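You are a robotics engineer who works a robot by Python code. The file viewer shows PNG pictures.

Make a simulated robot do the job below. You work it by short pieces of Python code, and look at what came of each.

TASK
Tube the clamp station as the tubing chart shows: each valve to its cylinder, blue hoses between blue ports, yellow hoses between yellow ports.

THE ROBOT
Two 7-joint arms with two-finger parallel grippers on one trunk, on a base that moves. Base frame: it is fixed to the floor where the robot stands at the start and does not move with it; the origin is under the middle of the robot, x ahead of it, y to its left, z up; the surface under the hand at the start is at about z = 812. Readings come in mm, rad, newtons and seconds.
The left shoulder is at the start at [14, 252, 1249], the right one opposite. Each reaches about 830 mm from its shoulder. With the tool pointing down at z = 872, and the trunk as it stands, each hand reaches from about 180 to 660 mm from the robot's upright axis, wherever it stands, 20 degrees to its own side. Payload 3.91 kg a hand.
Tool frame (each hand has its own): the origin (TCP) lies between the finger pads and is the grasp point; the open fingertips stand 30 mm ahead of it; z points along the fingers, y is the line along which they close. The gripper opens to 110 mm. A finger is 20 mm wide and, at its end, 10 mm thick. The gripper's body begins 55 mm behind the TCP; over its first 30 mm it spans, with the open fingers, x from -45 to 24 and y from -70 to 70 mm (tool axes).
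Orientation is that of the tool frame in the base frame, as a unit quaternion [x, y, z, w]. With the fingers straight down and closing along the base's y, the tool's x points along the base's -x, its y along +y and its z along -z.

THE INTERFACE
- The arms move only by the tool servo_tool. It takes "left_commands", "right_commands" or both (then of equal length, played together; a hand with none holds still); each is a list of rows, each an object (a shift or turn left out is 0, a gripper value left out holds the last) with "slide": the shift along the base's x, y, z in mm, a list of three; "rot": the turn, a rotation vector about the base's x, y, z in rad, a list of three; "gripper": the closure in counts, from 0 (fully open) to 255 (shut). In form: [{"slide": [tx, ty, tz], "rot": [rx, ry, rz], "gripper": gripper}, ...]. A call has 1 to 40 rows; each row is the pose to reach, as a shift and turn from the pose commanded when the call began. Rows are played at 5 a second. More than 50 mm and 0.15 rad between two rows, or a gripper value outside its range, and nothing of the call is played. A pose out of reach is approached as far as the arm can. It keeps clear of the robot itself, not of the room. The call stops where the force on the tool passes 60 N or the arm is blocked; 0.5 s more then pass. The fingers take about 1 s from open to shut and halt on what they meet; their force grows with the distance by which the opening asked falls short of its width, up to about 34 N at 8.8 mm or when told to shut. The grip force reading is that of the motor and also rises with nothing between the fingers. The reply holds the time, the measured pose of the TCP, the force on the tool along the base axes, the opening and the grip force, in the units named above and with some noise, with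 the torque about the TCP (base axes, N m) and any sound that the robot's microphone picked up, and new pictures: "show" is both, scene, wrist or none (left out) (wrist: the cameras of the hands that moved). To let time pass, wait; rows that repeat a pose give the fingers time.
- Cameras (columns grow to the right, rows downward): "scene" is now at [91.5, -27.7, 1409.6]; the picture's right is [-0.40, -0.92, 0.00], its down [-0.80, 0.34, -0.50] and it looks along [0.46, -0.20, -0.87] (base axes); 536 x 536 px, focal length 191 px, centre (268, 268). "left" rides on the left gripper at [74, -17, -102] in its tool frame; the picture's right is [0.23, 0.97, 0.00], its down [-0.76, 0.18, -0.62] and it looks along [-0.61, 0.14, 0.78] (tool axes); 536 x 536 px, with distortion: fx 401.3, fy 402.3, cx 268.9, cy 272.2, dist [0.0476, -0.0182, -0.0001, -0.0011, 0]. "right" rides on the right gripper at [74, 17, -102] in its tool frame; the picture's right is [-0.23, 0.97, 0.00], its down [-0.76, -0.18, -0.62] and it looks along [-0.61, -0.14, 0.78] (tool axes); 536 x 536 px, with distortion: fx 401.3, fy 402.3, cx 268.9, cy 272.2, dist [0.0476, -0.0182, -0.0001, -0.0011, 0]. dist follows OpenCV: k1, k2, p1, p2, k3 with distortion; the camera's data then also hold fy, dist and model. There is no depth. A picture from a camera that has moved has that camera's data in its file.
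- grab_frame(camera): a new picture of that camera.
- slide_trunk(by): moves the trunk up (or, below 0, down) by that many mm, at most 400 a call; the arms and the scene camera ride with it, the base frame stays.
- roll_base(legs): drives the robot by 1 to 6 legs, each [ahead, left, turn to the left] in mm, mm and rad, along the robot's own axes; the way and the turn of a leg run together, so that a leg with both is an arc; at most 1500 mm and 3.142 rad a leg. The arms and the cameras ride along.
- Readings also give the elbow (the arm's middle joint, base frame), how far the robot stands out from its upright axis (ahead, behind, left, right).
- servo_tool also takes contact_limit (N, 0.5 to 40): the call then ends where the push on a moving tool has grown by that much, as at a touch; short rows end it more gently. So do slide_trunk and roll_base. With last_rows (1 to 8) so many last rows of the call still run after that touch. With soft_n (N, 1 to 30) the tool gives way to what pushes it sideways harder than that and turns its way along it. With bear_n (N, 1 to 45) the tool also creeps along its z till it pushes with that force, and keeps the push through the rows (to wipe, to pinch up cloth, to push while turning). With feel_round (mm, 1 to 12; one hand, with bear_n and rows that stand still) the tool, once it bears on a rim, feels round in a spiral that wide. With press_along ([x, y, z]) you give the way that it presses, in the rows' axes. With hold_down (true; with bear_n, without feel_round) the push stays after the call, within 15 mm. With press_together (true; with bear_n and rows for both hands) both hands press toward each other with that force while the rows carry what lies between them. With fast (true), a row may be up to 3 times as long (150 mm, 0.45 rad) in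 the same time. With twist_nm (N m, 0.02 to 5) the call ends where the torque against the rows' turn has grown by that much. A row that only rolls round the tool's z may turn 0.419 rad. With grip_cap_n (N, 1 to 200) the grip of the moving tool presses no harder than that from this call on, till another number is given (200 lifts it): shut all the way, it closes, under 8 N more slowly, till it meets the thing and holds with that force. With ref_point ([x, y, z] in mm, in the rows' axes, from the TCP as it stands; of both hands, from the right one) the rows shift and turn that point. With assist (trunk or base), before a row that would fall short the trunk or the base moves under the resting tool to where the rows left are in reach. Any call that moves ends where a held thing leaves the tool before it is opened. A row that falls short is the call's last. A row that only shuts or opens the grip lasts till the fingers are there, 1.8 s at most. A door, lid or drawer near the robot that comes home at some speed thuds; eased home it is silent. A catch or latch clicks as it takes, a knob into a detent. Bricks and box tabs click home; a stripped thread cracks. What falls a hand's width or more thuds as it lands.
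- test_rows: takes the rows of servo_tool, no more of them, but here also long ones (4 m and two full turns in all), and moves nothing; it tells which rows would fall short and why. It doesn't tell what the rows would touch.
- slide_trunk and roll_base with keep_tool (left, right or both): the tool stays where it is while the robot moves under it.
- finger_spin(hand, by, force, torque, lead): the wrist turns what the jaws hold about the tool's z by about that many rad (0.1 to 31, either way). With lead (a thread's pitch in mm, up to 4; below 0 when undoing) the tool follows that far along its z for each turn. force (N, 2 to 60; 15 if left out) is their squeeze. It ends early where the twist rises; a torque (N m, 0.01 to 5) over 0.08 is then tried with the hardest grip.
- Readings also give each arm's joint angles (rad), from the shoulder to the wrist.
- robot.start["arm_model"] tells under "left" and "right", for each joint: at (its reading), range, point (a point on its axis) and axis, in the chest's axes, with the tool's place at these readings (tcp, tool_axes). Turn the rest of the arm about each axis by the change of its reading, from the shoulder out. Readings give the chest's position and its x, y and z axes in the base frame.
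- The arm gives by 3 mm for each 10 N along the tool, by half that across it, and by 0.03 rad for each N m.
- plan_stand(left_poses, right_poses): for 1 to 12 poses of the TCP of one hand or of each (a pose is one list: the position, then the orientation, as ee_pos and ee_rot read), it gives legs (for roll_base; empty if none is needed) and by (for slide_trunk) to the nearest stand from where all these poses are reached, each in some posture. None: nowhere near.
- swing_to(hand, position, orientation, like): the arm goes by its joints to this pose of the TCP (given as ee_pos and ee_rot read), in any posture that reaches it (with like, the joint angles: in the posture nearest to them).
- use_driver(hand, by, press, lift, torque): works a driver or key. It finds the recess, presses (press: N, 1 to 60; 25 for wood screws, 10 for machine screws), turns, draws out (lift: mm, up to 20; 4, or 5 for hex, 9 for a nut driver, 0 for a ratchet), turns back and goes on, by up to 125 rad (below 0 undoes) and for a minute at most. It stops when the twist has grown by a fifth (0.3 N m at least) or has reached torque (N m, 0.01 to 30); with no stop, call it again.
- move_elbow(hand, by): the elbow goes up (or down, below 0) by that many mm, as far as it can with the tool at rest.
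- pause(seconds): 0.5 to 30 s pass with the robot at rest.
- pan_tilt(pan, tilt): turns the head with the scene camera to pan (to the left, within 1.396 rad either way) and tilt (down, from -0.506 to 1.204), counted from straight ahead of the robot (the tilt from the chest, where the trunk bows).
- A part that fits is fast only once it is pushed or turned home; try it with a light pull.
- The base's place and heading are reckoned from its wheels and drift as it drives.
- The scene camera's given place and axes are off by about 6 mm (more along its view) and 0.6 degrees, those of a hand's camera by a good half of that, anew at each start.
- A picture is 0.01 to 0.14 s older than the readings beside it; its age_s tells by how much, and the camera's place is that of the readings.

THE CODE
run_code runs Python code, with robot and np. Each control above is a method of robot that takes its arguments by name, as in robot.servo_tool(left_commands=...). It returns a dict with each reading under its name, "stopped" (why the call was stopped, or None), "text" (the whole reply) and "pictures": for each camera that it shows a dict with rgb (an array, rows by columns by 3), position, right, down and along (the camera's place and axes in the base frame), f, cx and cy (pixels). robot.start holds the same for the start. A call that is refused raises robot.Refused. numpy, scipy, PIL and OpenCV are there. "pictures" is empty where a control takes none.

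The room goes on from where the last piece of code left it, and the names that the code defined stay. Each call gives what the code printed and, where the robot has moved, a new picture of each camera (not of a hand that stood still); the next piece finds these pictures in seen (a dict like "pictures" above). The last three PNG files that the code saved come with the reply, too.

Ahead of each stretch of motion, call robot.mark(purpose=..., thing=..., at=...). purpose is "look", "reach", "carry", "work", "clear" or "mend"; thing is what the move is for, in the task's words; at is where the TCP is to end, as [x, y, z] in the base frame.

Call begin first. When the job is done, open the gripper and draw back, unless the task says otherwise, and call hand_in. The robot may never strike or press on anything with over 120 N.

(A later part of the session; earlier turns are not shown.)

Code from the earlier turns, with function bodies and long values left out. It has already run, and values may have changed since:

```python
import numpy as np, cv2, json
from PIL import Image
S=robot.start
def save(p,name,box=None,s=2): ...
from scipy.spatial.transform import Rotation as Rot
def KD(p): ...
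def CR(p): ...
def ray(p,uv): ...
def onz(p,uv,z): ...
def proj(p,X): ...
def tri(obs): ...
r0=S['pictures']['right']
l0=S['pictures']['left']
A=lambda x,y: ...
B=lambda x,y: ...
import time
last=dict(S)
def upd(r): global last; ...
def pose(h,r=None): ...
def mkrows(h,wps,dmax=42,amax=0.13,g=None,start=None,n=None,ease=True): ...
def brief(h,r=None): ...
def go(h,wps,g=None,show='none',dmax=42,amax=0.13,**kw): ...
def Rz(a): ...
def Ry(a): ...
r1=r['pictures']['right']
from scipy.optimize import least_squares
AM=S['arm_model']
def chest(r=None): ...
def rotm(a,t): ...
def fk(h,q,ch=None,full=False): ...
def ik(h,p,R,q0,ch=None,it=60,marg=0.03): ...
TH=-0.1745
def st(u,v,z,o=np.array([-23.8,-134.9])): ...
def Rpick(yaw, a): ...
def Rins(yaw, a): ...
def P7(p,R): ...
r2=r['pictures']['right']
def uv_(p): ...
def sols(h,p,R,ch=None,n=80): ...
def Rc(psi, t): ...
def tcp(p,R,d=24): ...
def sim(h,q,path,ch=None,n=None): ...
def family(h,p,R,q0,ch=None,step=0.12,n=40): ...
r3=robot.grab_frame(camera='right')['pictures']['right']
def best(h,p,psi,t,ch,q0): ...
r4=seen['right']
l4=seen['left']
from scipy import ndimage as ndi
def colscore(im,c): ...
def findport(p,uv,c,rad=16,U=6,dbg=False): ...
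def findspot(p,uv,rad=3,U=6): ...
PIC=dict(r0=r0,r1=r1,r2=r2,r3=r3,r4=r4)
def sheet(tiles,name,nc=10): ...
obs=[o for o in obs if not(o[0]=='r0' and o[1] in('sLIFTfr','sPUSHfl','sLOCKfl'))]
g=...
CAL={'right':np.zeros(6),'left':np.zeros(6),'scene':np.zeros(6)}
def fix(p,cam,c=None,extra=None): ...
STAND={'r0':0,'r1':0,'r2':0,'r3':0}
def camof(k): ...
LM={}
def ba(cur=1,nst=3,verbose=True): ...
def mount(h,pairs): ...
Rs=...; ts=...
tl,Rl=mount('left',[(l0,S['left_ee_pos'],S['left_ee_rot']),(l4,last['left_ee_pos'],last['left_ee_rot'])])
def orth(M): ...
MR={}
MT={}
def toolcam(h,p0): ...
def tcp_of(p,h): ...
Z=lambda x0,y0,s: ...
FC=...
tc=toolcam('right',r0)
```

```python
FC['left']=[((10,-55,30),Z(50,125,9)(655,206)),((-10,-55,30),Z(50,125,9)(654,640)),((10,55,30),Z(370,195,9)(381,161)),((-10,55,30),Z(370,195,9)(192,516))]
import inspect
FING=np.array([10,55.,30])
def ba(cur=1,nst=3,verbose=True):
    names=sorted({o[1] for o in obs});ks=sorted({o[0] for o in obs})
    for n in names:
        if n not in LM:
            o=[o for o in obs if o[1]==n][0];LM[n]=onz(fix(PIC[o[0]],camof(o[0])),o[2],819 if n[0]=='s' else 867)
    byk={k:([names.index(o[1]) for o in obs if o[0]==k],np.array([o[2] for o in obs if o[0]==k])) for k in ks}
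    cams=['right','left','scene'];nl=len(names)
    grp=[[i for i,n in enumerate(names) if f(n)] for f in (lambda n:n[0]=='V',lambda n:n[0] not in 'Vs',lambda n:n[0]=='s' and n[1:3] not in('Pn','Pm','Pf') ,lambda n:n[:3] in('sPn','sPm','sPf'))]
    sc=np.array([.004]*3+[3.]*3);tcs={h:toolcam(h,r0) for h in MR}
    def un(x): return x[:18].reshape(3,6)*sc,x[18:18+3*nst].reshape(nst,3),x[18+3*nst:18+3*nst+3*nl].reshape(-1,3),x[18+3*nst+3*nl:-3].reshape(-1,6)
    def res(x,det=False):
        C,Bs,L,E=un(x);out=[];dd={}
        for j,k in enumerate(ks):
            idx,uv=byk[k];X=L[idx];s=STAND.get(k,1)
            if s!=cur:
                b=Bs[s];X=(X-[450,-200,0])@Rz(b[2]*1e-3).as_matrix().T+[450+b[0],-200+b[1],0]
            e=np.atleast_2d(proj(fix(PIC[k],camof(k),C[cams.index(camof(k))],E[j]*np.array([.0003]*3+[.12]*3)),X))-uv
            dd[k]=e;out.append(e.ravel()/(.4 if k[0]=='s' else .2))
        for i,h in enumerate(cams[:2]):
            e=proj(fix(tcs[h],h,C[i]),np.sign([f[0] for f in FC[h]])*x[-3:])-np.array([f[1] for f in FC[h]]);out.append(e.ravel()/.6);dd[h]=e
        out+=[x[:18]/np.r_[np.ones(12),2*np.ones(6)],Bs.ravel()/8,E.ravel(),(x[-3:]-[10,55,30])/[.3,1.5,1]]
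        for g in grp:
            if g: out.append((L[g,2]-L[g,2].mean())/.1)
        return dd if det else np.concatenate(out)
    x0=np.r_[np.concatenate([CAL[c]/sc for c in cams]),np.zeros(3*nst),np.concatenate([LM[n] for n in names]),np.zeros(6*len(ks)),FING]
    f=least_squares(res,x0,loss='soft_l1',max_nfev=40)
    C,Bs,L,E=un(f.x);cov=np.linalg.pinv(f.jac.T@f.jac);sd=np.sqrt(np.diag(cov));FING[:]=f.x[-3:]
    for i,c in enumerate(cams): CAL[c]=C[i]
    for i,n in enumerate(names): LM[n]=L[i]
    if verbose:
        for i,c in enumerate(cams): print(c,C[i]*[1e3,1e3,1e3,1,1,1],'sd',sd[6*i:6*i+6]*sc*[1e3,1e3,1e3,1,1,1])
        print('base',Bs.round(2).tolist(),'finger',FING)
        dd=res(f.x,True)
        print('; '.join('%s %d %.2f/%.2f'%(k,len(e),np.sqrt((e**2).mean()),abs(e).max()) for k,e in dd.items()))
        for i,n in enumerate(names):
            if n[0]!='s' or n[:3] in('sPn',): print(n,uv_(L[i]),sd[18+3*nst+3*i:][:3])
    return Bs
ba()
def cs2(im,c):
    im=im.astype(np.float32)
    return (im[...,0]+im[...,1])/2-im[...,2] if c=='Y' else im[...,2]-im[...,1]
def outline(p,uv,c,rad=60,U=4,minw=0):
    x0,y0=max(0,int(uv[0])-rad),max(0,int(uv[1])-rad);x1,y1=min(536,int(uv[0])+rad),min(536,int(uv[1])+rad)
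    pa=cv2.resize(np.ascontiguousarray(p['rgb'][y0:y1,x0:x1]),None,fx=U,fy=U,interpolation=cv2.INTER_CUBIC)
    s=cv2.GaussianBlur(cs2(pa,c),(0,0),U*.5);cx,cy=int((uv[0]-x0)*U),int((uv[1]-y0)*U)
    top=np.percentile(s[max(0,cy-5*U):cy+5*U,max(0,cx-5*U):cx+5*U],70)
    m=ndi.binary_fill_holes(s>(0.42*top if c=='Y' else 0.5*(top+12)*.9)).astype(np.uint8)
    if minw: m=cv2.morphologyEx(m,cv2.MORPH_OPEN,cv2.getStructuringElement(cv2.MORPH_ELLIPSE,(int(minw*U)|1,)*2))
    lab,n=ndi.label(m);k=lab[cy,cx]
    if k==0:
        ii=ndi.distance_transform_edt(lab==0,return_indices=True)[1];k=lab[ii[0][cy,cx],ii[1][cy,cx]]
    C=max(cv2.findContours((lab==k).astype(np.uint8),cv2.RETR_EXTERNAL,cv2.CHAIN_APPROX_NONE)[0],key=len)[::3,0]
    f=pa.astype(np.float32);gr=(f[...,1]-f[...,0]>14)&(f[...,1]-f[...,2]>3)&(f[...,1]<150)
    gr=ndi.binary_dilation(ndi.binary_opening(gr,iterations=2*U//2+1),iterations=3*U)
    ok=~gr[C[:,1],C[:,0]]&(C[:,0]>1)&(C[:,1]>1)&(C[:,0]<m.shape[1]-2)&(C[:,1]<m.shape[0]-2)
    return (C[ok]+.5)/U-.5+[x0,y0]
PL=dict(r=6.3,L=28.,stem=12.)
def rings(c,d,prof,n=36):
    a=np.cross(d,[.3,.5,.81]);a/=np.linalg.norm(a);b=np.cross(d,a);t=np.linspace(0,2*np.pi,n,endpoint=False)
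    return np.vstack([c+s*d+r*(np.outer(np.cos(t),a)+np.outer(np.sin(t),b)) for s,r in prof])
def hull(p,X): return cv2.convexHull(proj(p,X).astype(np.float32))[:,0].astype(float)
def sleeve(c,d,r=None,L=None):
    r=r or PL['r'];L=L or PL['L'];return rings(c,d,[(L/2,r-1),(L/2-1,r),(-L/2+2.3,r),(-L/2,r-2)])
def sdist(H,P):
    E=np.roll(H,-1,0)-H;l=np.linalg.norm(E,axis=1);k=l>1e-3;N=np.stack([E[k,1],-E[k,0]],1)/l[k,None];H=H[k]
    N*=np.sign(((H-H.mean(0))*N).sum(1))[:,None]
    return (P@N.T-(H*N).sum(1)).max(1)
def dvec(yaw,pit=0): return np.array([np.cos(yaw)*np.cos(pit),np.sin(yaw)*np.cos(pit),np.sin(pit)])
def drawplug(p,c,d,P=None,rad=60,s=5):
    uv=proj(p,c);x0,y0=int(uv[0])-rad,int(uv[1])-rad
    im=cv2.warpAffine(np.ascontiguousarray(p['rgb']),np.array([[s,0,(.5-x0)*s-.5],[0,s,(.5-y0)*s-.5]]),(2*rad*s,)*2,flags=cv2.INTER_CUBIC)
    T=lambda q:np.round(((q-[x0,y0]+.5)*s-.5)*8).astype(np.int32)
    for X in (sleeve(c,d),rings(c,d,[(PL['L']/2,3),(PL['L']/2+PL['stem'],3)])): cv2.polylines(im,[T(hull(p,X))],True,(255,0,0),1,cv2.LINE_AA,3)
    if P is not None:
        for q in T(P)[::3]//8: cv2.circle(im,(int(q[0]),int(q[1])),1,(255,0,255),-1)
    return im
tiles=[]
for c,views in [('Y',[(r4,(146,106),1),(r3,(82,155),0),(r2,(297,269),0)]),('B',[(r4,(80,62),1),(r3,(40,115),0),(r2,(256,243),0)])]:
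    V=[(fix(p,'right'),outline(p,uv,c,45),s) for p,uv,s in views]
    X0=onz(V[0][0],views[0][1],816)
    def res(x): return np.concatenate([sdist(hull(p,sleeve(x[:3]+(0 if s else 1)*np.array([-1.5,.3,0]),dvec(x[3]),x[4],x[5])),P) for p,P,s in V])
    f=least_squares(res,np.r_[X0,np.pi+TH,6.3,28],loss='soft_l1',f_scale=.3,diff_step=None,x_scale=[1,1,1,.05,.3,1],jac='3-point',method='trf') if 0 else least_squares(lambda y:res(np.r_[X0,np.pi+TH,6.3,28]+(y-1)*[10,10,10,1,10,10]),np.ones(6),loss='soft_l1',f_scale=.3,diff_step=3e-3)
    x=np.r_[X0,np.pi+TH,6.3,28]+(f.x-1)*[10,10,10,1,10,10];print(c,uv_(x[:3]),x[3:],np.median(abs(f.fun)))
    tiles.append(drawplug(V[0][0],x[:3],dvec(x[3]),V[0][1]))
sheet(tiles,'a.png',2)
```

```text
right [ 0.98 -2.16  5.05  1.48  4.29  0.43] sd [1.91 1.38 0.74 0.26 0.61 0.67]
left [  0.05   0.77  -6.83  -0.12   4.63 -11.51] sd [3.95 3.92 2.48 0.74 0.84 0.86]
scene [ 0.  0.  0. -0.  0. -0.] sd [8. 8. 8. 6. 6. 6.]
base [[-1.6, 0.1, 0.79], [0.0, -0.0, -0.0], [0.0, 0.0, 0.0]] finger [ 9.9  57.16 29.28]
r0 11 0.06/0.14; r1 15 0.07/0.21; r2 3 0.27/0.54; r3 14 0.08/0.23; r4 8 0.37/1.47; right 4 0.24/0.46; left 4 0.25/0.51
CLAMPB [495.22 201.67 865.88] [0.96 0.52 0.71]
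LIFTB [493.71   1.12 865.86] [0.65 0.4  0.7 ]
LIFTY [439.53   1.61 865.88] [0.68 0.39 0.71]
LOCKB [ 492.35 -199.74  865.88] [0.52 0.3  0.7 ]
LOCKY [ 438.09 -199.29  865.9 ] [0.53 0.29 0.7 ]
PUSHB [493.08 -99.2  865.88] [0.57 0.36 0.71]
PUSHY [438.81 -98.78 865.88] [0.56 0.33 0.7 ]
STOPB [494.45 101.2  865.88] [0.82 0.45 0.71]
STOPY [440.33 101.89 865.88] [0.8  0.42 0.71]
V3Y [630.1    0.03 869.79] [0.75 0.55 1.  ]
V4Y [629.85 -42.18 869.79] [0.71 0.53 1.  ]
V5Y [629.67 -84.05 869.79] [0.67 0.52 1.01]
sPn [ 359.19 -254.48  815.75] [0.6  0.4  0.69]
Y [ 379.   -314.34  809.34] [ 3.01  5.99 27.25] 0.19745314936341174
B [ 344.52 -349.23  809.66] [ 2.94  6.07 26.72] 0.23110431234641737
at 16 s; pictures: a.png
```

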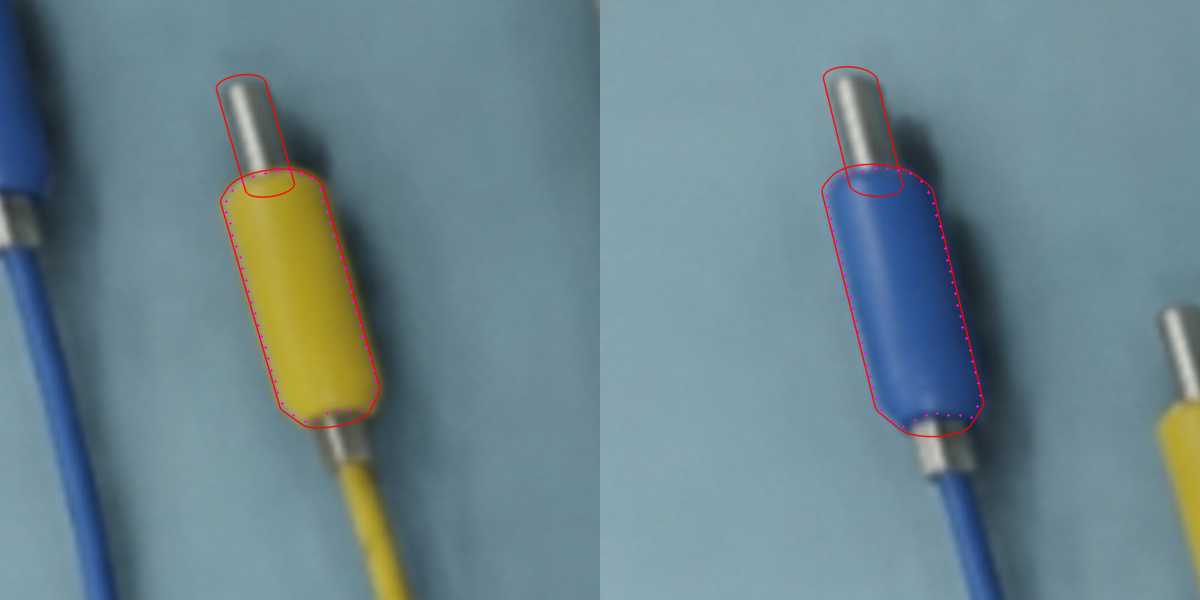

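```python
PL.update(r=6.1,L=27.5,stem=12.)
TD=np.degrees(TH);CORN=np.array([-10,0,30.]);AP=50
ZT=803.5
def pickpose(c,yaw,dz=0,a=None,back=2.):
    R=Rc(np.degrees(yaw),a or AP);corner=np.array([c[0],c[1],c[2]-PL['r']+0.4+dz])-back*dvec(yaw)
    return corner-R.apply(CORN),R
def nominal_inhand(a=None):
    P,R=pickpose(np.zeros(3),0.,a=a);return R.inv().apply(-P),R.inv().apply([1,0,0])
def inspose(port,psi,dz,inh=None):
    """pose that has the stem upright with its tip dz over the port; psi: camera side in station degrees"""
    c,d=inh or nominal_inhand();R=Rc(psi+TD,AP-90)
    v=R.apply(d);ax=np.cross(v,[0,0,-1]);s=np.linalg.norm(ax)
    if s>1e-6: R=Rot.from_rotvec(ax/s*np.arcsin(s))*R
    return np.array(port)+[0,0,dz]-R.apply(c+d*(PL['L']/2+PL['stem'])),R
def report(h,path,q=None,every=False):
    q=np.array(last[h+'_joint angles']) if q is None else q
    lo,hi=np.array(AM[h]['range']).T
    for w in path:
        Q,E,er=sim(h,q,[w]);q=Q[-1];E=np.array([uv_(e) for e in E]);W=uv_(fk(h,q,full=True)[2][5])
        mg=np.minimum(Q-lo,hi-Q).min(0)
        print('tcp',uv_(w[0]).round(0),'q',q,'elb',E[-1].round(0),'max|v| %.0f minz %.0f'%(abs(E[:,1]).max(),E[:,2].min()),'wr',W.round(0),'marg j%d %.2f'%(mg.argmin()+1,mg.min()),'err %.1f'%er[:,0].max())
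    return q
c1=st(379,-314.3,809.5);yaw1=3.01
print(nominal_inhand())
for psi in (-150,-120,-90):
    print(psi)
    q=report('right',[pickpose(c1,yaw1,45),pickpose(c1,yaw1),pickpose(c1,yaw1,70),inspose(LM['LOCKY'],psi,25),inspose(LM['LOCKY'],psi,-12),inspose(LM['LOCKY'],psi,100),pickpose(st(835,-305,809.5),TH,60),pickpose(st(835,-305,809.5),TH),pickpose(st(780,-305,809.5),TH,120),inspose(LM['V3Y'],psi,25)])
```

```text
(array([-4.35, -0.  , 27.87]), array([ 0.64, -0.  ,  0.77]))
-150
tcp [ 398. -314.  876.] q [ 1.75  1.18 -1.63  1.78  1.88 -2.01  0.63] elb [ 290. -456. 1092.] max|v| 456 minz 1087 wr [ 543. -307.  998.] marg j6 0.00 err 0.0
tcp [ 398. -314.  831.] q [ 1.68  1.13 -1.67  1.71  1.82 -1.92  0.57] elb [ 298. -449. 1076.] max|v| 454 minz 1076 wr [ 543. -307.  953.] marg j6 0.03 err 0.0
tcp [ 398. -314.  901.] q [ 1.92  1.19 -1.77  1.81  1.95 -2.01  0.64] elb [ 290. -459. 1115.] max|v| 459 minz 1082 wr [ 543. -307. 1023.] marg j6 0.00 err 0.0
tcp [ 420. -210.  935.] q [ 1.81  1.73 -1.65  2.51  1.17 -0.7   0.36] elb [ 119. -494. 1141.] max|v| 494 minz 1116 wr [ 347. -297. 1074.] marg j4 0.00 err 32.2
tcp [ 420. -210.  898.] q [ 1.72  1.69 -1.73  2.51  0.88 -0.62  0.54] elb [ 129. -494. 1137.] max|v| 494 minz 1137 wr [ 336. -289. 1034.] marg j4 0.00 err 23.4
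tcp [ 420. -210. 1010.] q [ 1.77  1.75 -1.22  2.51  1.56 -0.92  0.26] elb [ 114. -493. 1156.] max|v| 494 minz 1139 wr [ 354. -299. 1163.] marg j4 0.00 err 35.8
tcp [ 816. -305.  891.] q [ 1.8   0.83 -1.57  1.19  0.96 -0.58 -2.44] elb [ 381. -386. 1081.] max|v| 494 minz 1081 wr [ 671. -305. 1013.] marg j4 0.02 err 0.0
tcp [ 816. -305.  831.] q [ 1.7   0.77 -1.58  1.08  0.89 -0.47 -2.4 ] elb [ 386. -371. 1053.] max|v| 383 minz 1053 wr [ 671. -305.  953.] marg j7 0.57 err 0.0
tcp [ 761. -305.  951.] q [ 1.87  1.03 -1.53  1.54  0.9  -0.76 -2.34] elb [ 336. -430. 1107.] max|v| 430 minz 1059 wr [ 616. -305. 1073.] marg j7 0.62 err 0.0
tcp [612. -11. 939.] q [ 1.44  0.65 -1.04  2.07  0.77 -1.36  0.68] elb [ 383. -340.  994.] max|v| 429 minz 994 wr [ 506.  -72. 1085.] marg j4 0.45 err 0.0
-120
tcp [ 398. -314.  876.] q [ 1.75  1.18 -1.63  1.78  1.88 -2.01  0.63] elb [ 290. -456. 1092.] max|v| 456 minz 1087 wr [ 543. -307.  998.] marg j6 0.00 err 0.0
tcp [ 398. -314.  831.] q [ 1.68  1.13 -1.67  1.71  1.82 -1.92  0.57] elb [ 298. -449. 1076.] max|v| 454 minz 1076 wr [ 543. -307.  953.] marg j6 0.03 err 0.0
tcp [ 398. -314.  901.] q [ 1.92  1.19 -1.77  1.81  1.95 -2.01  0.64] elb [ 290. -459. 1115.] max|v| 459 minz 1082 wr [ 543. -307. 1023.] marg j6 0.00 err 0.0
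tcp [ 427. -218.  935.] q [ 1.93  1.74 -1.7   2.42  1.73 -0.76 -0.52] elb [ 115. -493. 1137.] max|v| 494 minz 1116 wr [ 366. -324. 1081.] marg j6 0.02 err 0.0
tcp [ 427. -218.  898.] q [ 1.87  1.7  -1.79  2.38  1.66 -0.66 -0.54] elb [ 126. -494. 1134.] max|v| 494 minz 1134 wr [ 366. -324. 1044.] marg j4 0.11 err 0.0
tcp [ 427. -218. 1010.] q [ 2.06  1.76 -1.53  2.43  1.9  -0.98 -0.45] elb [ 109. -493. 1139.] max|v| 494 minz 1135 wr [ 366. -324. 1156.] marg j4 0.08 err 0.0
tcp [ 816. -305.  891.] q [ 1.92  0.82 -1.78  1.19  1.   -0.51 -2.35] elb [ 386. -384. 1103.] max|v| 494 minz 1103 wr [ 671. -305. 1013.] marg j4 0.10 err 0.0
tcp [ 816. -305.  831.] q [ 1.8   0.76 -1.78  1.08  0.91 -0.41 -2.29] elb [ 393. -369. 1072.] max|v| 382 minz 1072 wr [ 671. -305.  953.] marg j7 0.67 err 0.0
tcp [ 761. -305.  951.] q [ 2.02  1.02 -1.74  1.54  0.92 -0.69 -2.27] elb [ 339. -429. 1129.] max|v| 429 minz 1079 wr [ 616. -305. 1073.] marg j7 0.74 err 0.0
tcp [619. -18. 939.] q [ 1.78  0.81 -1.41  1.9   1.38 -0.91  0.03] elb [ 386. -380. 1080.] max|v| 428 minz 1080 wr [ 558. -124. 1085.] marg j4 0.62 err 0.0
-90
tcp [ 398. -314.  876.] q [ 1.75  1.18 -1.63  1.78  1.88 -2.01  0.63] elb [ 290. -456. 1092.] max|v| 456 minz 1087 wr [ 543. -307.  998.] marg j6 0.00 err 0.0
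tcp [ 398. -314.  831.] q [ 1.68  1.13 -1.67  1.71  1.82 -1.92  0.57] elb [ 298. -449. 1076.] max|v| 454 minz 1076 wr [ 543. -307.  953.] marg j6 0.03 err 0.0
tcp [ 398. -314.  901.] q [ 1.92  1.19 -1.77  1.81  1.95 -2.01  0.64] elb [ 290. -459. 1115.] max|v| 459 minz 1082 wr [ 543. -307. 1023.] marg j6 0.00 err 0.0
tcp [ 438. -221.  935.] q [ 1.88  1.56 -1.61  2.17  2.11 -1.06 -1.18] elb [ 173. -493. 1132.] max|v| 493 minz 1116 wr [ 438. -343. 1081.] marg j6 0.02 err 0.0
tcp [ 438. -221.  898.] q [ 1.82  1.54 -1.66  2.14  2.07 -0.98 -1.24] elb [ 181. -492. 1127.] max|v| 493 minz 1127 wr [ 438. -343. 1044.] marg j4 0.35 err 0.0
tcp [ 438. -221. 1010.] q [ 2.    1.58 -1.48  2.18  2.2  -1.23 -1.05] elb [ 169. -493. 1140.] max|v| 493 minz 1129 wr [ 438. -343. 1156.] marg j4 0.33 err 0.0
tcp [ 816. -305.  891.] q [ 1.85  0.83 -1.66  1.19  0.98 -0.55 -2.4 ] elb [ 383. -386. 1091.] max|v| 492 minz 1091 wr [ 671. -305. 1013.] marg j4 0.35 err 0.0
tcp [ 816. -305.  831.] q [ 1.75  0.77 -1.67  1.08  0.9  -0.44 -2.35] elb [ 390. -370. 1062.] max|v| 383 minz 1062 wr [ 671. -305.  953.] marg j7 0.61 err 0.0
tcp [ 761. -305.  951.] q [ 1.94  1.03 -1.63  1.54  0.91 -0.73 -2.31] elb [ 337. -430. 1117.] max|v| 430 minz 1069 wr [ 616. -305. 1073.] marg j7 0.67 err 0.0
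tcp [630. -21. 939.] q [ 1.78  0.71 -1.36  1.58  1.88 -1.11 -0.83] elb [ 406. -355. 1077.] max|v| 428 minz 1077 wr [ 630. -143. 1085.] marg j7 0.73 err 0.0
at 16 s; pictures: none, as the robot has not moved
```

```python
TRUE={}
def sync(h,p=None):
    p=p or robot.grab_frame(camera=h)['pictures'][h]
    TRUE[h]=tcp_of(p,h);return p
def pose(h,r=None): return TRUE[h]
def cnt(w): return int(round(255*(1-w/110)))
NP=[10]
def keep(p,cam):
    NP[0]+=1;k=cam[0]+str(NP[0]);PIC[k]=p;STAND[k]=CUR;return k
CUR=1
def run(h,rows,**kw):
    r=upd(robot.servo_tool(**{h+'_commands':rows},**kw));p=sync(h)
    P,R=TRUE[h]
    print('t',r['t'],'tcp',uv_(P),'F',r[h+'_force'],'M',r[h+'_moment'],'w',r[h+'_grip_width'],'gf',r[h+'_finger_force'],'q',np.array(r[h+'_joint angles']),'elb',uv_(r[h+'_elbow']).round(0),'stop',r['stopped'])
    ex=[l for l in r['text'].split('\n') if not any(l.startswith(a) for a in('t:','left_','right_','trunk tr','robot x','stands','chest','head pan','right joints','left joints'))]
    if ex: print('  ',ex)
    return r,p
def perr(h,tg):
    P,R=TRUE[h];print('   pose err',P-tg[0],(R*tg[1].inv()).as_rotvec()*1e3,'mrad')
sync('right');sync('left')
tg=pickpose(c1,yaw1,45)
rows=mkrows('right',[tg],g=cnt(32));print(len(rows),robot.test_rows(right_commands=rows)['text'])
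robot.mark(purpose='reach',thing='near plug of the first yellow hose',at=pickpose(c1,yaw1)[0].tolist())
r,p=run('right',rows);perr('right',tg)
def fitflat(h,p,c0,yaw0,col,z=None,rad=60,show='a.png',minw=0):
    pf=fix(p,h);P=outline(pf,proj(pf,c0),col,rad,minw=minw)
    x0=np.r_[c0,yaw0];s=np.array([10,10,10,1.])
    def res(y):
        x=x0+(y-1)*s;return np.r_[sdist(hull(pf,sleeve(x[:3],dvec(x[3]))),P),(x[2]-c0[2])*(30 if z is None else z)]
    f=least_squares(res,np.ones(4),loss='linear',diff_step=3e-3)
    f=least_squares(res,f.x,loss='soft_l1',f_scale=.4,diff_step=3e-3);x=x0+(f.x-1)*s
    print('plug',uv_(x[:3]),'yaw %.1f'%(np.degrees(x[3])-TD),'res %.2f n %d'%(np.median(abs(f.fun)),len(P)))
    if show: Image.fromarray(drawplug(pf,x[:3],dvec(x[3]),P,rad=rad+15,s=5)).save(show)
    return x[:3],x[3]
k=keep(p,'right');print(k)
c1b,yaw1b=fitflat('right',p,c1,yaw1,'Y')
fitflat('right',p,c1,yaw1,'Y',z=0,show=None)
```

```text
4 every row is in reach
t 17.7 tcp [ 396.88 -314.21  875.69] F [0.0, 0.2, 0.3] M [-0.02, 0.0, -0.01] w 31.3 gf 0.1 q [ 1.71  1.18 -1.59  1.78  1.87 -2.01  0.63] elb [ 289. -454. 1092.] stop None
   pose err [-0.77 -0.58 -0.05] [-1.27 -2.22 -1.6 ] mrad
r11
plug [ 379.82 -315.74  809.5 ] yaw 182.2 res 0.14 n 199
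plug [ 379.52 -315.85  808.51] yaw 182.2 res 0.15 n 199
at 18 s; pictures: scene, right, a.png
```

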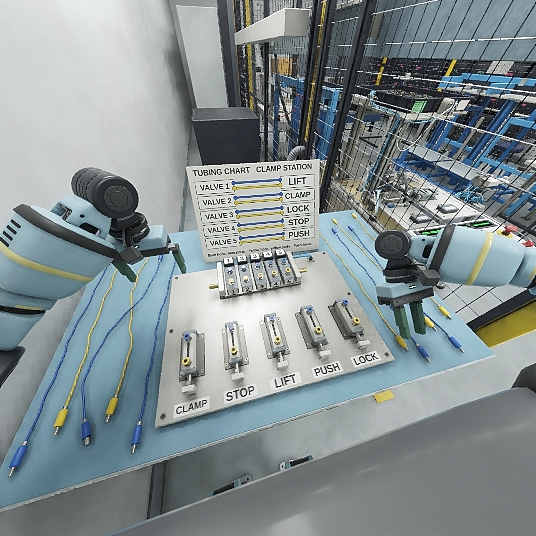

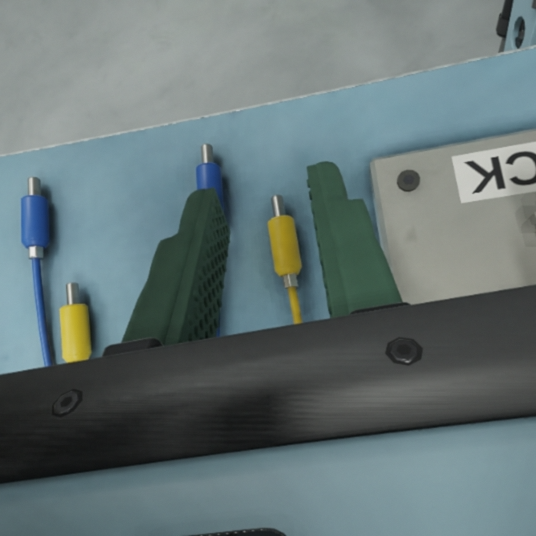

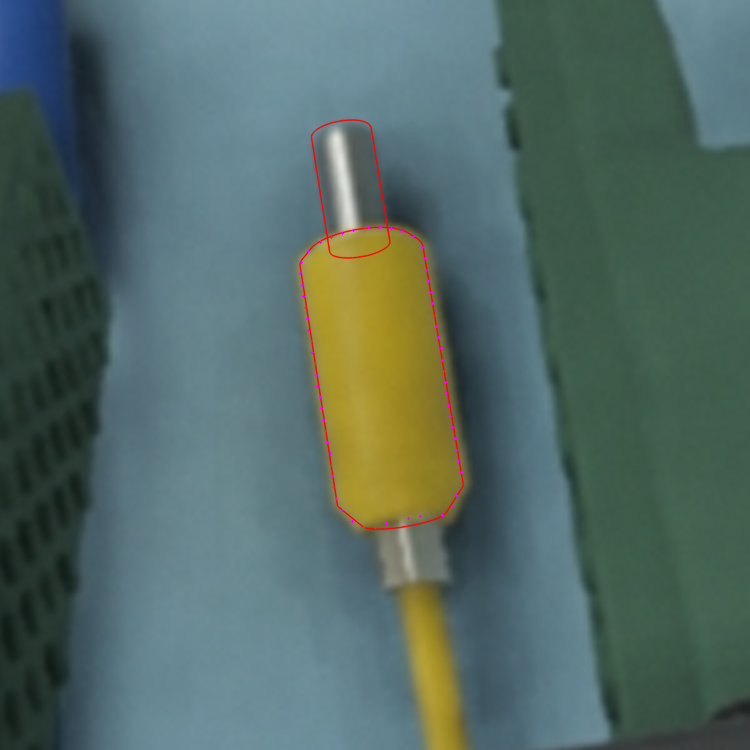

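```python
P0,R0=pose('right')
def row(P0,R0,tg,g=None):
    d={'slide':(np.array(tg[0])-P0).tolist(),'rot':(tg[1]*R0.inv()).as_rotvec().tolist()}
    if g is not None:d['gripper']=int(g)
    return d
rows=[row(P0,R0,pickpose(c1b,yaw1b,dz)) for dz in [25,10,5]+list(np.arange(3.5,-9,-1.5))]
r,p=run('right',rows,contact_limit=3)
P,R=pose('right');print('corner z',(P+R.apply(CORN))[2]);print(r['text'][:300])
k=keep(p,'right');fitflat('right',p,c1b,yaw1b,'Y',z=0)
```

```text
t 21.3 tcp [ 397.69 -313.97  827.24] F [0.1, -0.8, -0.7] M [0.02, 0.01, 0.01] w 31.4 gf 0.0 q [ 1.68  1.12 -1.7   1.69  1.82 -1.91  0.56] elb [ 300. -445. 1080.] stop stopped in row 11 (right hand): the force on the tool changed by as much as was asked; the commanded pose now lies on the row's line, as far along as the tool got
   ["stopped in row 11 (right hand): the force on the tool changed by as much as was asked; the commanded pose now lies on the row's line, as far along as the tool got"]
corner z 800.3865859768212
t: 21.3
left_ee_pos: [662.8, 3.1, 943.2]
left_ee_rot: [0.087, 0.996, 0.001, 0.0]
left_force: [0.4, -0.7, 0.9]
left_moment: [0.0, 0.02, 0.04]
left_grip_width: 110.0
left_finger_force: 0.1
left_joint angles: [1.569, 0.367, -0.841, 1.449, 1.021, -2.009, 0.794]
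left_elbow: [481.5, 223.8, 1015.2]
right_e
plug [ 379.14 -314.3   809.95] yaw 182.3 res 0.34 n 263
at 21 s; pictures: scene, right, a.png
```

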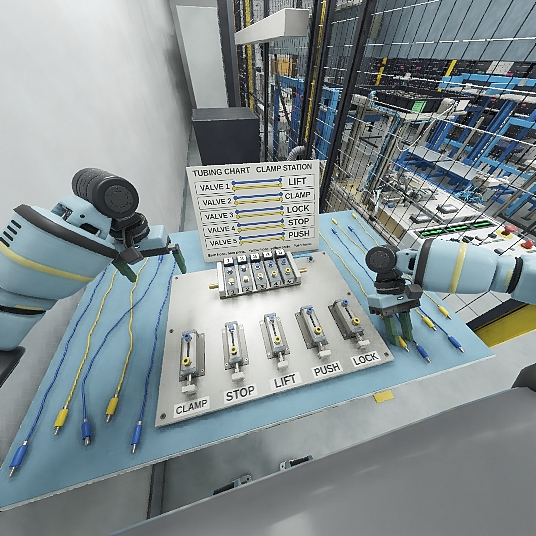

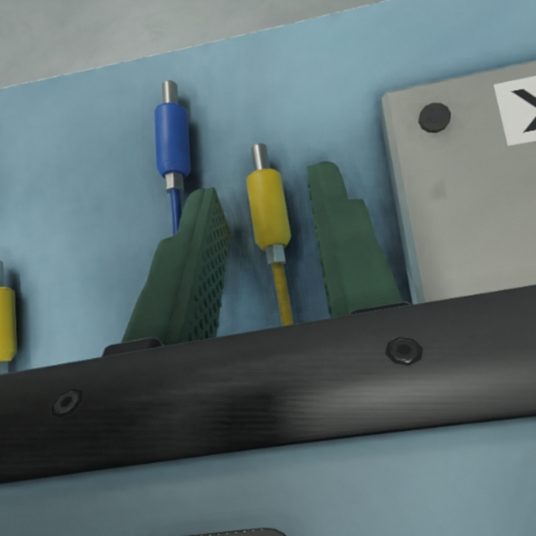

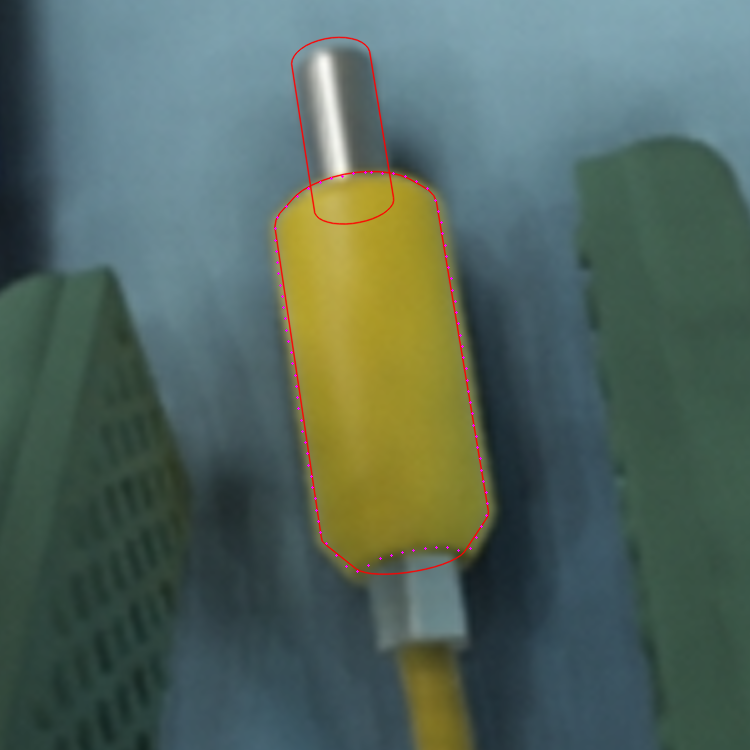

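```python
for k in ('r4','r11','r12'):
    pf=fix(PIC[k],'right');u=proj(pf,LM['sPn']);print(k,u,findspot(PIC[k],u,5),PIC[k]['age_s'],PIC[k]['position'])
print(seen['right']['position'],seen['right']['age_s'])
t=[]
for p in (PIC['r4'],PIC['r11'],PIC['r12'],seen['right']):
    u=proj(fix(p,'right'),LM['sPn']);M=np.array([[6,0,150-6*u[0]],[0,6,150-6*u[1]]]);x=cv2.warpAffine(np.ascontiguousarray(p['rgb']),M,(300,300),flags=cv2.INTER_CUBIC);cv2.circle(x,(150,150),2,(255,0,0),-1);t.append(x)
sheet(t,'a.png',4)
```

```text
r4 [227.09  44.28] [225.58  44.25] 0.039 [ 388.1 -431.7 1066.5]
r11 [409.5  177.63] [410.25 182.42] 0.041 [ 344.8 -500.2  998. ]
r12 [431.72 116.81] [428.42 118.42] 0.023 [ 346.6 -500.2  949.3]
[ 346.6 -500.2  949.3] 0.023
at 21 s; pictures: a.png
```

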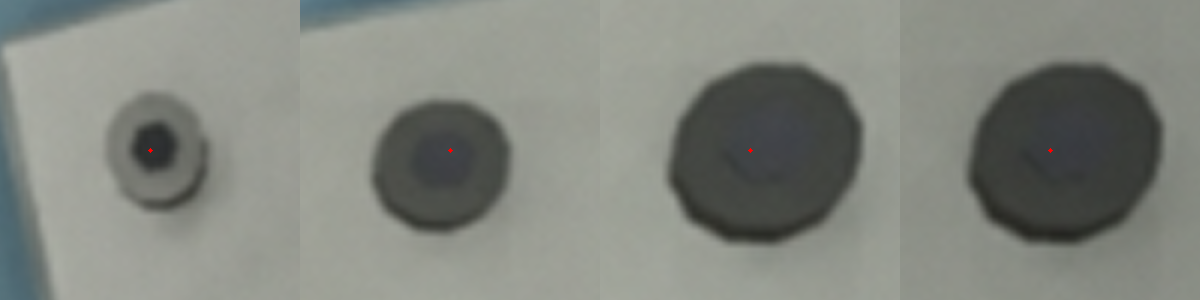

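```python
r,p=run('right',[{'slide':[0,0,.4],'gripper':cnt(28)},{'slide':[0,0,.4],'gripper':255}])
k=keep(p,'right');print(k)
save(p,'a.png',(200,120,360,330),5)
```

```text
t 22.1 tcp [ 397.64 -314.07  827.23] F [-0.3, 0.3, 0.0] M [-0.01, -0.03, -0.01] w 11.3 gf 34.2 q [ 1.68  1.12 -1.7   1.69  1.82 -1.91  0.56] elb [ 300. -445. 1080.] stop None
r13
at 22 s; pictures: scene, right, a.png
```

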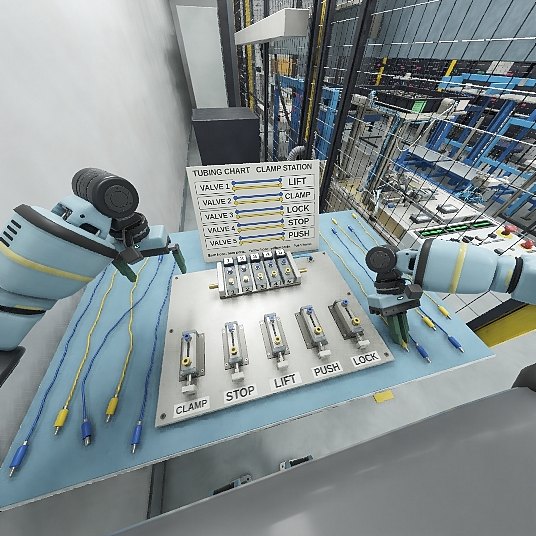

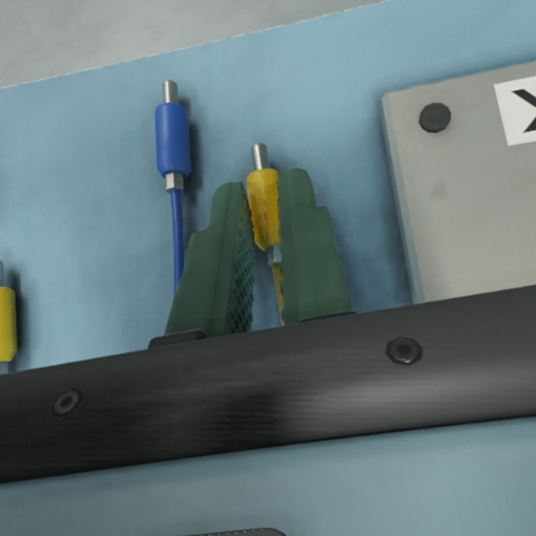

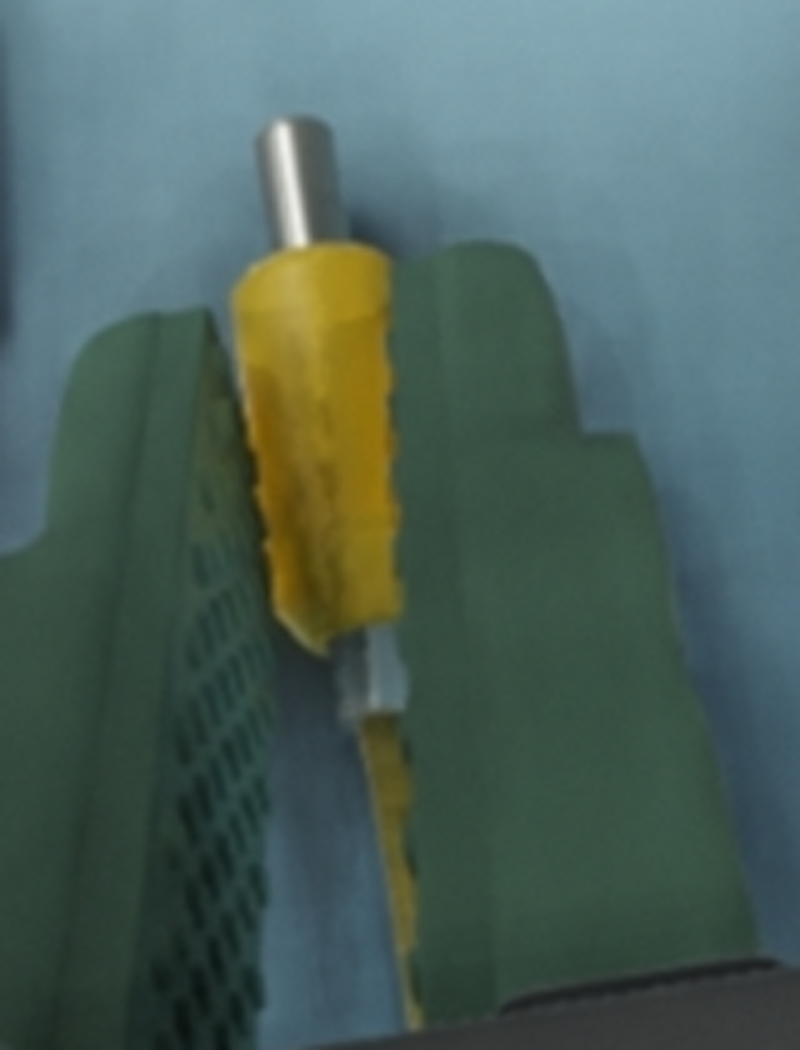

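```python
from scipy.interpolate import PchipInterpolator
GP=np.array([-4.35,0,27.87])   # nominal sleeve centre in the tool frame
def par(P,R):
    M=R.as_matrix();y=M[:,1];psi=np.degrees(np.arctan2(y[1],y[0]))+90
    hdir=dvec(np.radians(psi));t=np.degrees(np.arctan2(M[:,2]@hdir,-M[2,2]))
    return np.r_[uv_(P+R.apply(GP)),psi-TD,t]
def unpar(x):
    R=Rc(x[3]+TD,x[4]);return st(*x[:3])-R.apply(GP),R
def wrap(h,psi): return (psi-(-250 if h=='right' else -110))%360+(-250 if h=='right' else -110)
def path(h,wps,end=None,dmax=40,amax=.125,g=None,start=None):
    """wps: [u,v,z,psi,tilt] of the point between the fingertips; end: exact last pose"""
    P0,R0=start or pose(h);W=[par(P0,R0)]+[np.array(w,float) for w in wps]+([par(*end)] if end else [])
    W=np.array(W);W[:,3]=wrap(h,W[:,3])
    c=np.r_[0,np.cumsum([max(np.linalg.norm(d[:3])/dmax,np.radians(np.linalg.norm(d[3:]))/amax,.05) for d in np.diff(W,axis=0)])]
    f=PchipInterpolator(c,W);s=np.linspace(0,c[-1],160);ps=[unpar(x) for x in f(s)]
    e0=R0*ps[0][1].inv();e1=(end[1]*ps[-1][1].inv()) if end else Rot.identity()
    def at(t):
        P,R=unpar(f(t));G=P+R.apply(GP);a=t/c[-1]
        R=Rot.from_rotvec(e0.as_rotvec()*(1-a)+e1.as_rotvec()*a)*R;return G-R.apply(GP),R
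    ps=[at(t) for t in s]
    L=np.r_[0,np.cumsum([max(np.linalg.norm(b[0]-a[0])/dmax,(b[1]*a[1].inv()).magnitude()/amax,1e-6) for a,b in zip(ps,ps[1:])])]
    N=int(np.ceil(L[-1]+(1.1 if L[-1]>1 else 0.3)));w=np.ones(N)
    if N>2: w[0]=.55;w[-1]=.35
    elif N==2: w[-1]=.5
    ts=np.interp(np.cumsum(w)/w.sum()*L[-1],L,s)
    poses=[at(min(t,c[-1])) for t in ts]
    return [row(P0,R0,x,g) for x in poses],poses
def check(h,poses,q=None,rows=None):
    q=np.array(last[h+'_joint angles']) if q is None else q;lo,hi=np.array(AM[h]['range']).T
    Q=[];E=[];er=[];Wr=[]
    for P,R in poses:
        q,ep,e=ik(h,P,R,q,it=30,marg=0);Q.append(q);pts=fk(h,q,full=True)[2];E.append(uv_(pts[3]));Wr.append(uv_(pts[5]));er.append(ep)
    Q=np.array(Q);E=np.array(E);mg=np.minimum(Q-lo,hi-Q).min(0);i=abs(E[:,1]).argmax()
    print('check n',len(poses),'q',q,'elb widest',E[i].round(0),'minz %.0f'%E[:,2].min(),'marg j%d %.2f'%(mg.argmin()+1,mg.min()),'err %.1f'%max(er),'wrist umax %.0f'%np.array(Wr)[:,0].max(),'dq %.2f'%(abs(np.diff(Q,axis=0)).max() if len(Q)>1 else 0),(robot.test_rows(**{h+'_commands':rows})['text'] if rows else ''))
    return q
P,R=pose('right');cw=st(379.14,-314.3,808.3)
cin=R.inv().apply(cw-P);din=R.inv().apply(dvec(np.radians(182.3+TD)));print(cin,din,par(P,R))
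cin[1]=0;din[1]=0;din/=np.linalg.norm(din);INH=(cin,din)
tg=inspose(LM['LOCKY'],-90,20,INH)
rows,ps=path('right',[[382,-312,860,185,45],[410,-265,925,225,5]],end=tg)
check('right',ps,rows=rows)
robot.mark(purpose='carry',thing='yellow hose to the yellow port of LOCK',at=inspose(LM['LOCKY'],-90,-12,INH)[0].tolist())
r,p=run('right',rows);perr('right',tg);k=keep(p,'right');print(k)
def overlay(h,p,port,inh,name='a.png',rad=90,s=5):
    P,R=tcp_of(p,h);pf=fix(p,h);c=P+R.apply(inh[0]);d=R.apply(inh[1]);tip=c+d*(PL['L']/2+PL['stem'])
    uv=proj(pf,tip);x0,y0=int(uv[0])-rad,int(uv[1])-rad
    im=cv2.warpAffine(np.ascontiguousarray(p['rgb']),np.array([[s,0,(.5-x0)*s-.5],[0,s,(.5-y0)*s-.5]]),(2*rad*s,)*2,flags=cv2.INTER_CUBIC)
    T=lambda q:np.round(((q-[x0,y0]+.5)*s-.5)*8).astype(np.int32)
    for X in (sleeve(c,d,6.4),rings(c,d,[(PL['L']/2,3),(PL['L']/2+PL['stem'],3)])): cv2.polylines(im,[T(hull(pf,X))],True,(255,0,0),1,cv2.LINE_AA,3)
    for rr in (3,7.5): cv2.polylines(im,[T(proj(pf,rings(np.array(port),np.array([0,0,1.]),[(0,rr)])))],True,(255,0,255),1,cv2.LINE_AA,3)
    Image.fromarray(im[::-1,::-1].copy()).save(name);print('tip-port',tip-port,'axis',d)
overlay('right',p,LM['LOCKY'],INH)
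```

```text
[-2.75  0.53 26.32] [ 0.64 -0.    0.77] [ 378.99 -314.84  806.08  182.29   50.29]
check n 20 q [ 1.82  1.55 -1.57  2.17  2.09 -1.05 -1.17] elb widest [ 155. -494. 1140.] minz 1087 marg j6 0.04 err 0.0 wrist umax 540 dq 0.17 every row is in reach
t 26.6 tcp [ 437.88 -217.94  930.72] F [-0.4, 0.4, -0.6] M [-0.04, -0.01, 0.0] w 11.2 gf 33.9 q [ 1.72  1.55 -1.47  2.16  2.1  -1.05 -1.18] elb [ 176. -494. 1134.] stop None
   pose err [-0.16  0.31  0.58] [5.47 0.68 2.8 ] mrad
r14
tip-port [-0.24  0.56 20.68] axis [-0.    0.01 -1.  ]
at 27 s; pictures: scene, right, a.png
```

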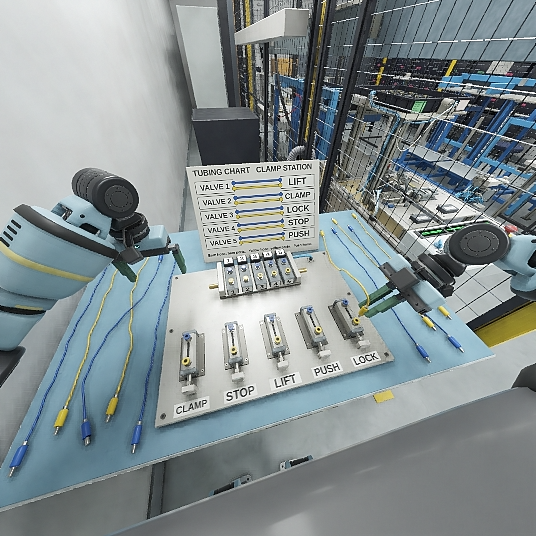

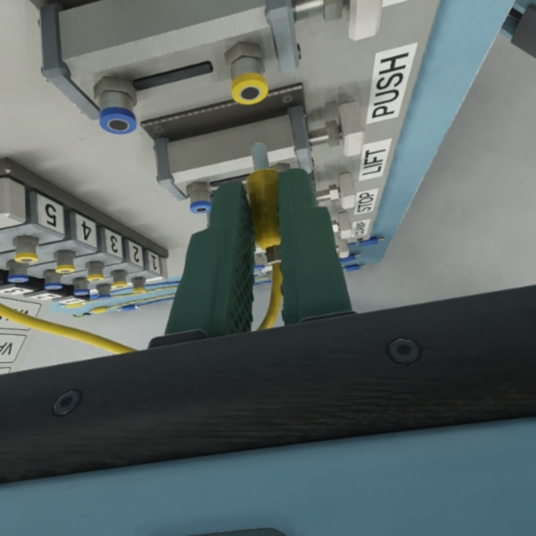

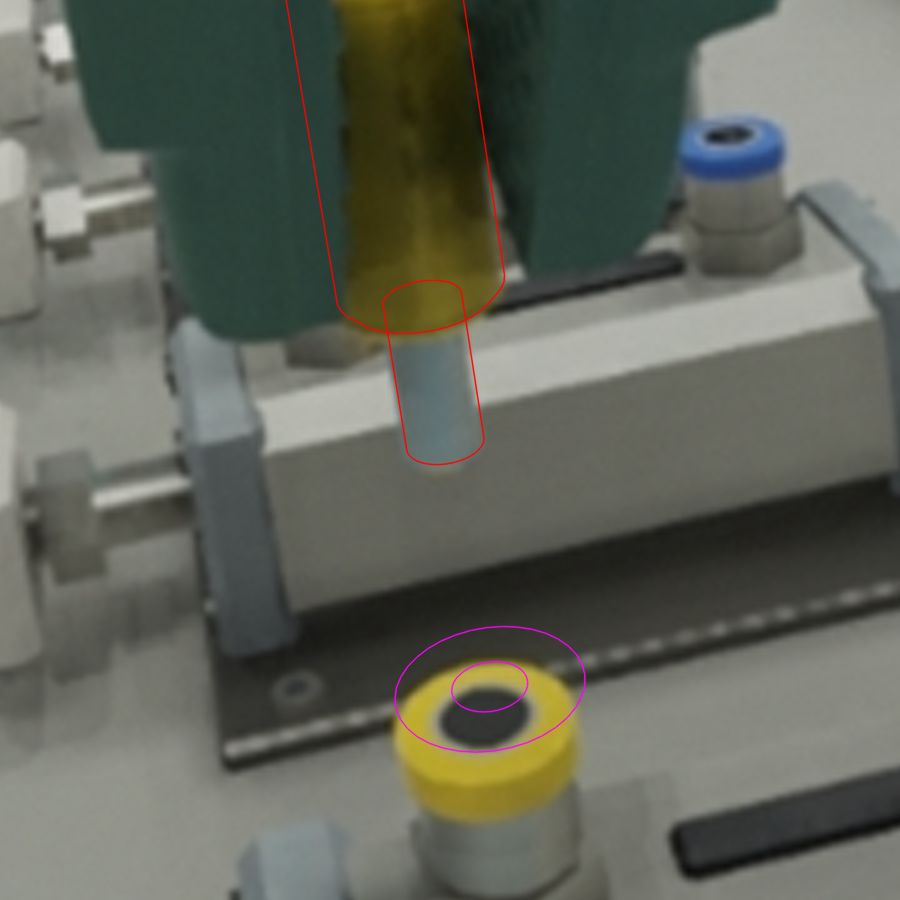

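```python
src=None
EPS=np.array([.0008]*3+[.45]*3)
def ba(cur=None,nst=3,verbose=True):
    cur=cur or CUR
    names=sorted({o[1] for o in obs});ks=sorted({o[0] for o in obs})
    for n in names:
        if n not in LM:
            o=[o for o in obs if o[1]==n][0];LM[n]=onz(fix(PIC[o[0]],camof(o[0])),o[2],819 if n[0]=='s' else 867)
    byk={k:([names.index(o[1]) for o in obs if o[0]==k],np.array([o[2] for o in obs if o[0]==k])) for k in ks}
    cams=['right','left','scene'];nl=len(names)
    grp=[[i for i,n in enumerate(names) if f(n)] for f in (lambda n:n[0]=='V',lambda n:n[0] not in 'Vs',lambda n:n[0]=='s' and n[1:3] not in('Pn','Pm','Pf') ,lambda n:n[:3] in('sPn','sPm','sPf'))]
    gi=[i for i,n in enumerate(names) if n[0]!='s']
    CV=dict(CLAMP=2,STOP=1,LIFT=0,PUSH=-1,LOCK=-2)
    def grid(g,n):
        if n[0]=='V': u,v=g[3]+(n[-1]=='B')*g[4],(3-int(n[1]))*g[5]+g[8]
        else: u,v=(n[-1]=='B')*g[6],CV[n[:-1]]*g[7]
        return g[:2]+Rz(TH+g[2]*1e-3).apply([u,v,0])[:2]
    sc=np.array([.005]*3+[3.5,3.5,5]);tcs={h:toolcam(h,r0) for h in MR};a=18+3*nst
    def un(x): return x[:18].reshape(3,6)*sc,x[18:a].reshape(nst,3),x[a:a+3*nl].reshape(-1,3),x[a+3*nl:-12].reshape(-1,6)
    def res(x,det=False):
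        C,Bs,L,E=un(x);out=[];dd={}
        for j,k in enumerate(ks):
            idx,uv=byk[k];X=L[idx];s=STAND.get(k,1)
            if s!=cur:
                b=Bs[s];X=(X-[450,-200,0])@Rz(b[2]*1e-3).as_matrix().T+[450+b[0],-200+b[1],0]
            e=np.atleast_2d(proj(fix(PIC[k],camof(k),C[cams.index(camof(k))],E[j]*EPS),X))-uv
            dd[k]=e;out.append(e.ravel()/(.5 if k[0]=='s' else .25))
        for i,h in enumerate(cams[:2]):
            e=proj(fix(tcs[h],h,C[i]),np.sign([f[0] for f in FC[h]])*x[-3:])-np.array([f[1] for f in FC[h]]);out.append(e.ravel()/.6);dd[h]=e
        out+=[x[:18]/np.r_[np.ones(12),2*np.ones(6)],Bs.ravel()/8,E.ravel(),(x[-3:]-[10,55,30])/[.3,1.5,1],(x[-12:-3]-GRID)/30,[x[-4]/1]]
        out+=[(L[i,:2]-grid(x[-12:-3],names[i]))/.15 for i in gi]
        for g in grp:
            if g: out.append((L[g,2]-L[g,2].mean())/.1)
        return dd if det else np.concatenate(out)
    x0=np.r_[np.concatenate([CAL[c]/sc for c in cams]),np.zeros(3*nst),np.concatenate([LM[n] for n in names]),np.zeros(6*len(ks)),GRID,FING]
    f=least_squares(res,x0,loss='soft_l1',f_scale=1.5,max_nfev=25)
    C,Bs,L,E=un(f.x);cov=np.linalg.pinv(f.jac.T@f.jac);sd=np.sqrt(np.diag(cov));FING[:]=f.x[-3:];GRID[:]=f.x[-12:-3]
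    for i,c in enumerate(cams): CAL[c]=C[i]
    for i,n in enumerate(names): LM[n]=L[i]
    for n in PORTS:
        if n not in names: LM[n]=np.r_[grid(GRID,n),L[grp[0 if n[0]=='V' else 1],2].mean()]
    for j,k in enumerate(ks): EK[k]=E[j]*EPS
    if verbose:
        for i,c in enumerate(cams): print(c,C[i]*[1e3,1e3,1e3,1,1,1],'sd',sd[6*i:6*i+6]*sc*[1e3,1e3,1e3,1,1,1])
        print('base',Bs.round(2).tolist(),'finger',FING,'grid',GRID,sd[-12:-3])
        dd=res(f.x,True)
        print('; '.join('%s %d %.2f/%.2f'%(k,len(e),np.sqrt((e**2).mean()),abs(e).max()) for k,e in dd.items()))
        print('E',{k:np.round(EK[k][3:],1).tolist() for k in ks[-6:]})
        print({n:uv_(LM[n]).round(1).tolist() for n in('LOCKY','LOCKB','CLAMPY','V1Y','V3Y','V3B','V5B','sPn')})
    return Bs
EK={}
PORTS=[a+b for a in('CLAMP','STOP','LIFT','PUSH','LOCK','V1','V2','V3','V4','V5') for b in 'YB']
GRID=np.r_[LM['LIFTY'][:2],0,190,40,42,54,100,0.]
p=PIC['r14']
for n,q in dict(LOCKY=(249,92),LOCKB=(118,124)).items():
    u=findport(p,q,n[-1],rad=22);print(n,u);obs.append(('r14',n,u))
obs+=[('r14','PUSHB',np.array([201.2,210.3]))] if 0 else []
obs+=[('r11','sPn',np.array([408.1,179.1])),('r12','sPn',np.array([434.8,115.3]))]
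for n,q in [('V5B',(699,617)),('V4B',(793,601)),('V3B',(891,585))]: pass
save(p,'a.png',(0,170,240,320),5);save(r1,'b.png',(325,270,475,325),8)
t0=time.time();ba();print(time.time()-t0)
```

```text
LOCKY [249.58  92.77]
LOCKB [117.9  124.57]
right [ 0.62 -0.96  6.01  1.19  3.47  3.04] sd [2.49 1.76 1.24 0.32 0.52 0.6 ]
left [ 0.11  1.03 -6.98 -0.16  3.87 -8.71] sd [4.84 4.76 2.36 0.88 0.88 0.78]
scene [ 0. -0.  0. -0.  0.  0.] sd [10. 10. 10.  7.  7. 10.]
base [[-0.39, 0.65, 0.33], [0.0, -0.0, -0.0], [-0.0, -0.0, 0.0]] finger [ 9.77 56.33 29.87] grid [ 408.45 -210.65   -7.71  190.3    40.     42.     54.11  100.17   -0.05] [ 0.62  0.64  2.31  0.54 30.    0.2   0.19  0.2   0.26]
r0 11 0.07/0.17; r1 15 0.06/0.18; r11 1 0.04/0.06; r12 1 0.05/0.05; r14 2 0.13/0.18; r2 3 0.22/0.37; r3 14 0.10/0.37; r4 8 0.25/0.95; right 4 0.23/0.39; left 4 0.23/0.45
E {'r11': [0.5, -0.2, -0.2], 'r12': [-0.6, 0.6, 0.4], 'r14': [-0.1, -0.1, 0.2], 'r2': [0.4, 0.1, -0.3], 'r3': [0.1, 0.4, 0.2], 'r4': [-0.3, -0.5, 0.2]}
{'LOCKY': [437.3, -199.9, 864.1], 'LOCKB': [491.4, -200.4, 864.1], 'CLAMPY': [440.4, 200.8, 864.1], 'V1Y': [629.8, 82.9, 868.0], 'V3Y': [629.1, -1.1, 868.0], 'V3B': [669.1, -1.4, 868.0], 'V5B': [668.5, -85.4, 868.0], 'sPn': [358.7, -254.9, 813.9]}
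3.6562139987945557
at 27 s; pictures: a.png, b.png
```

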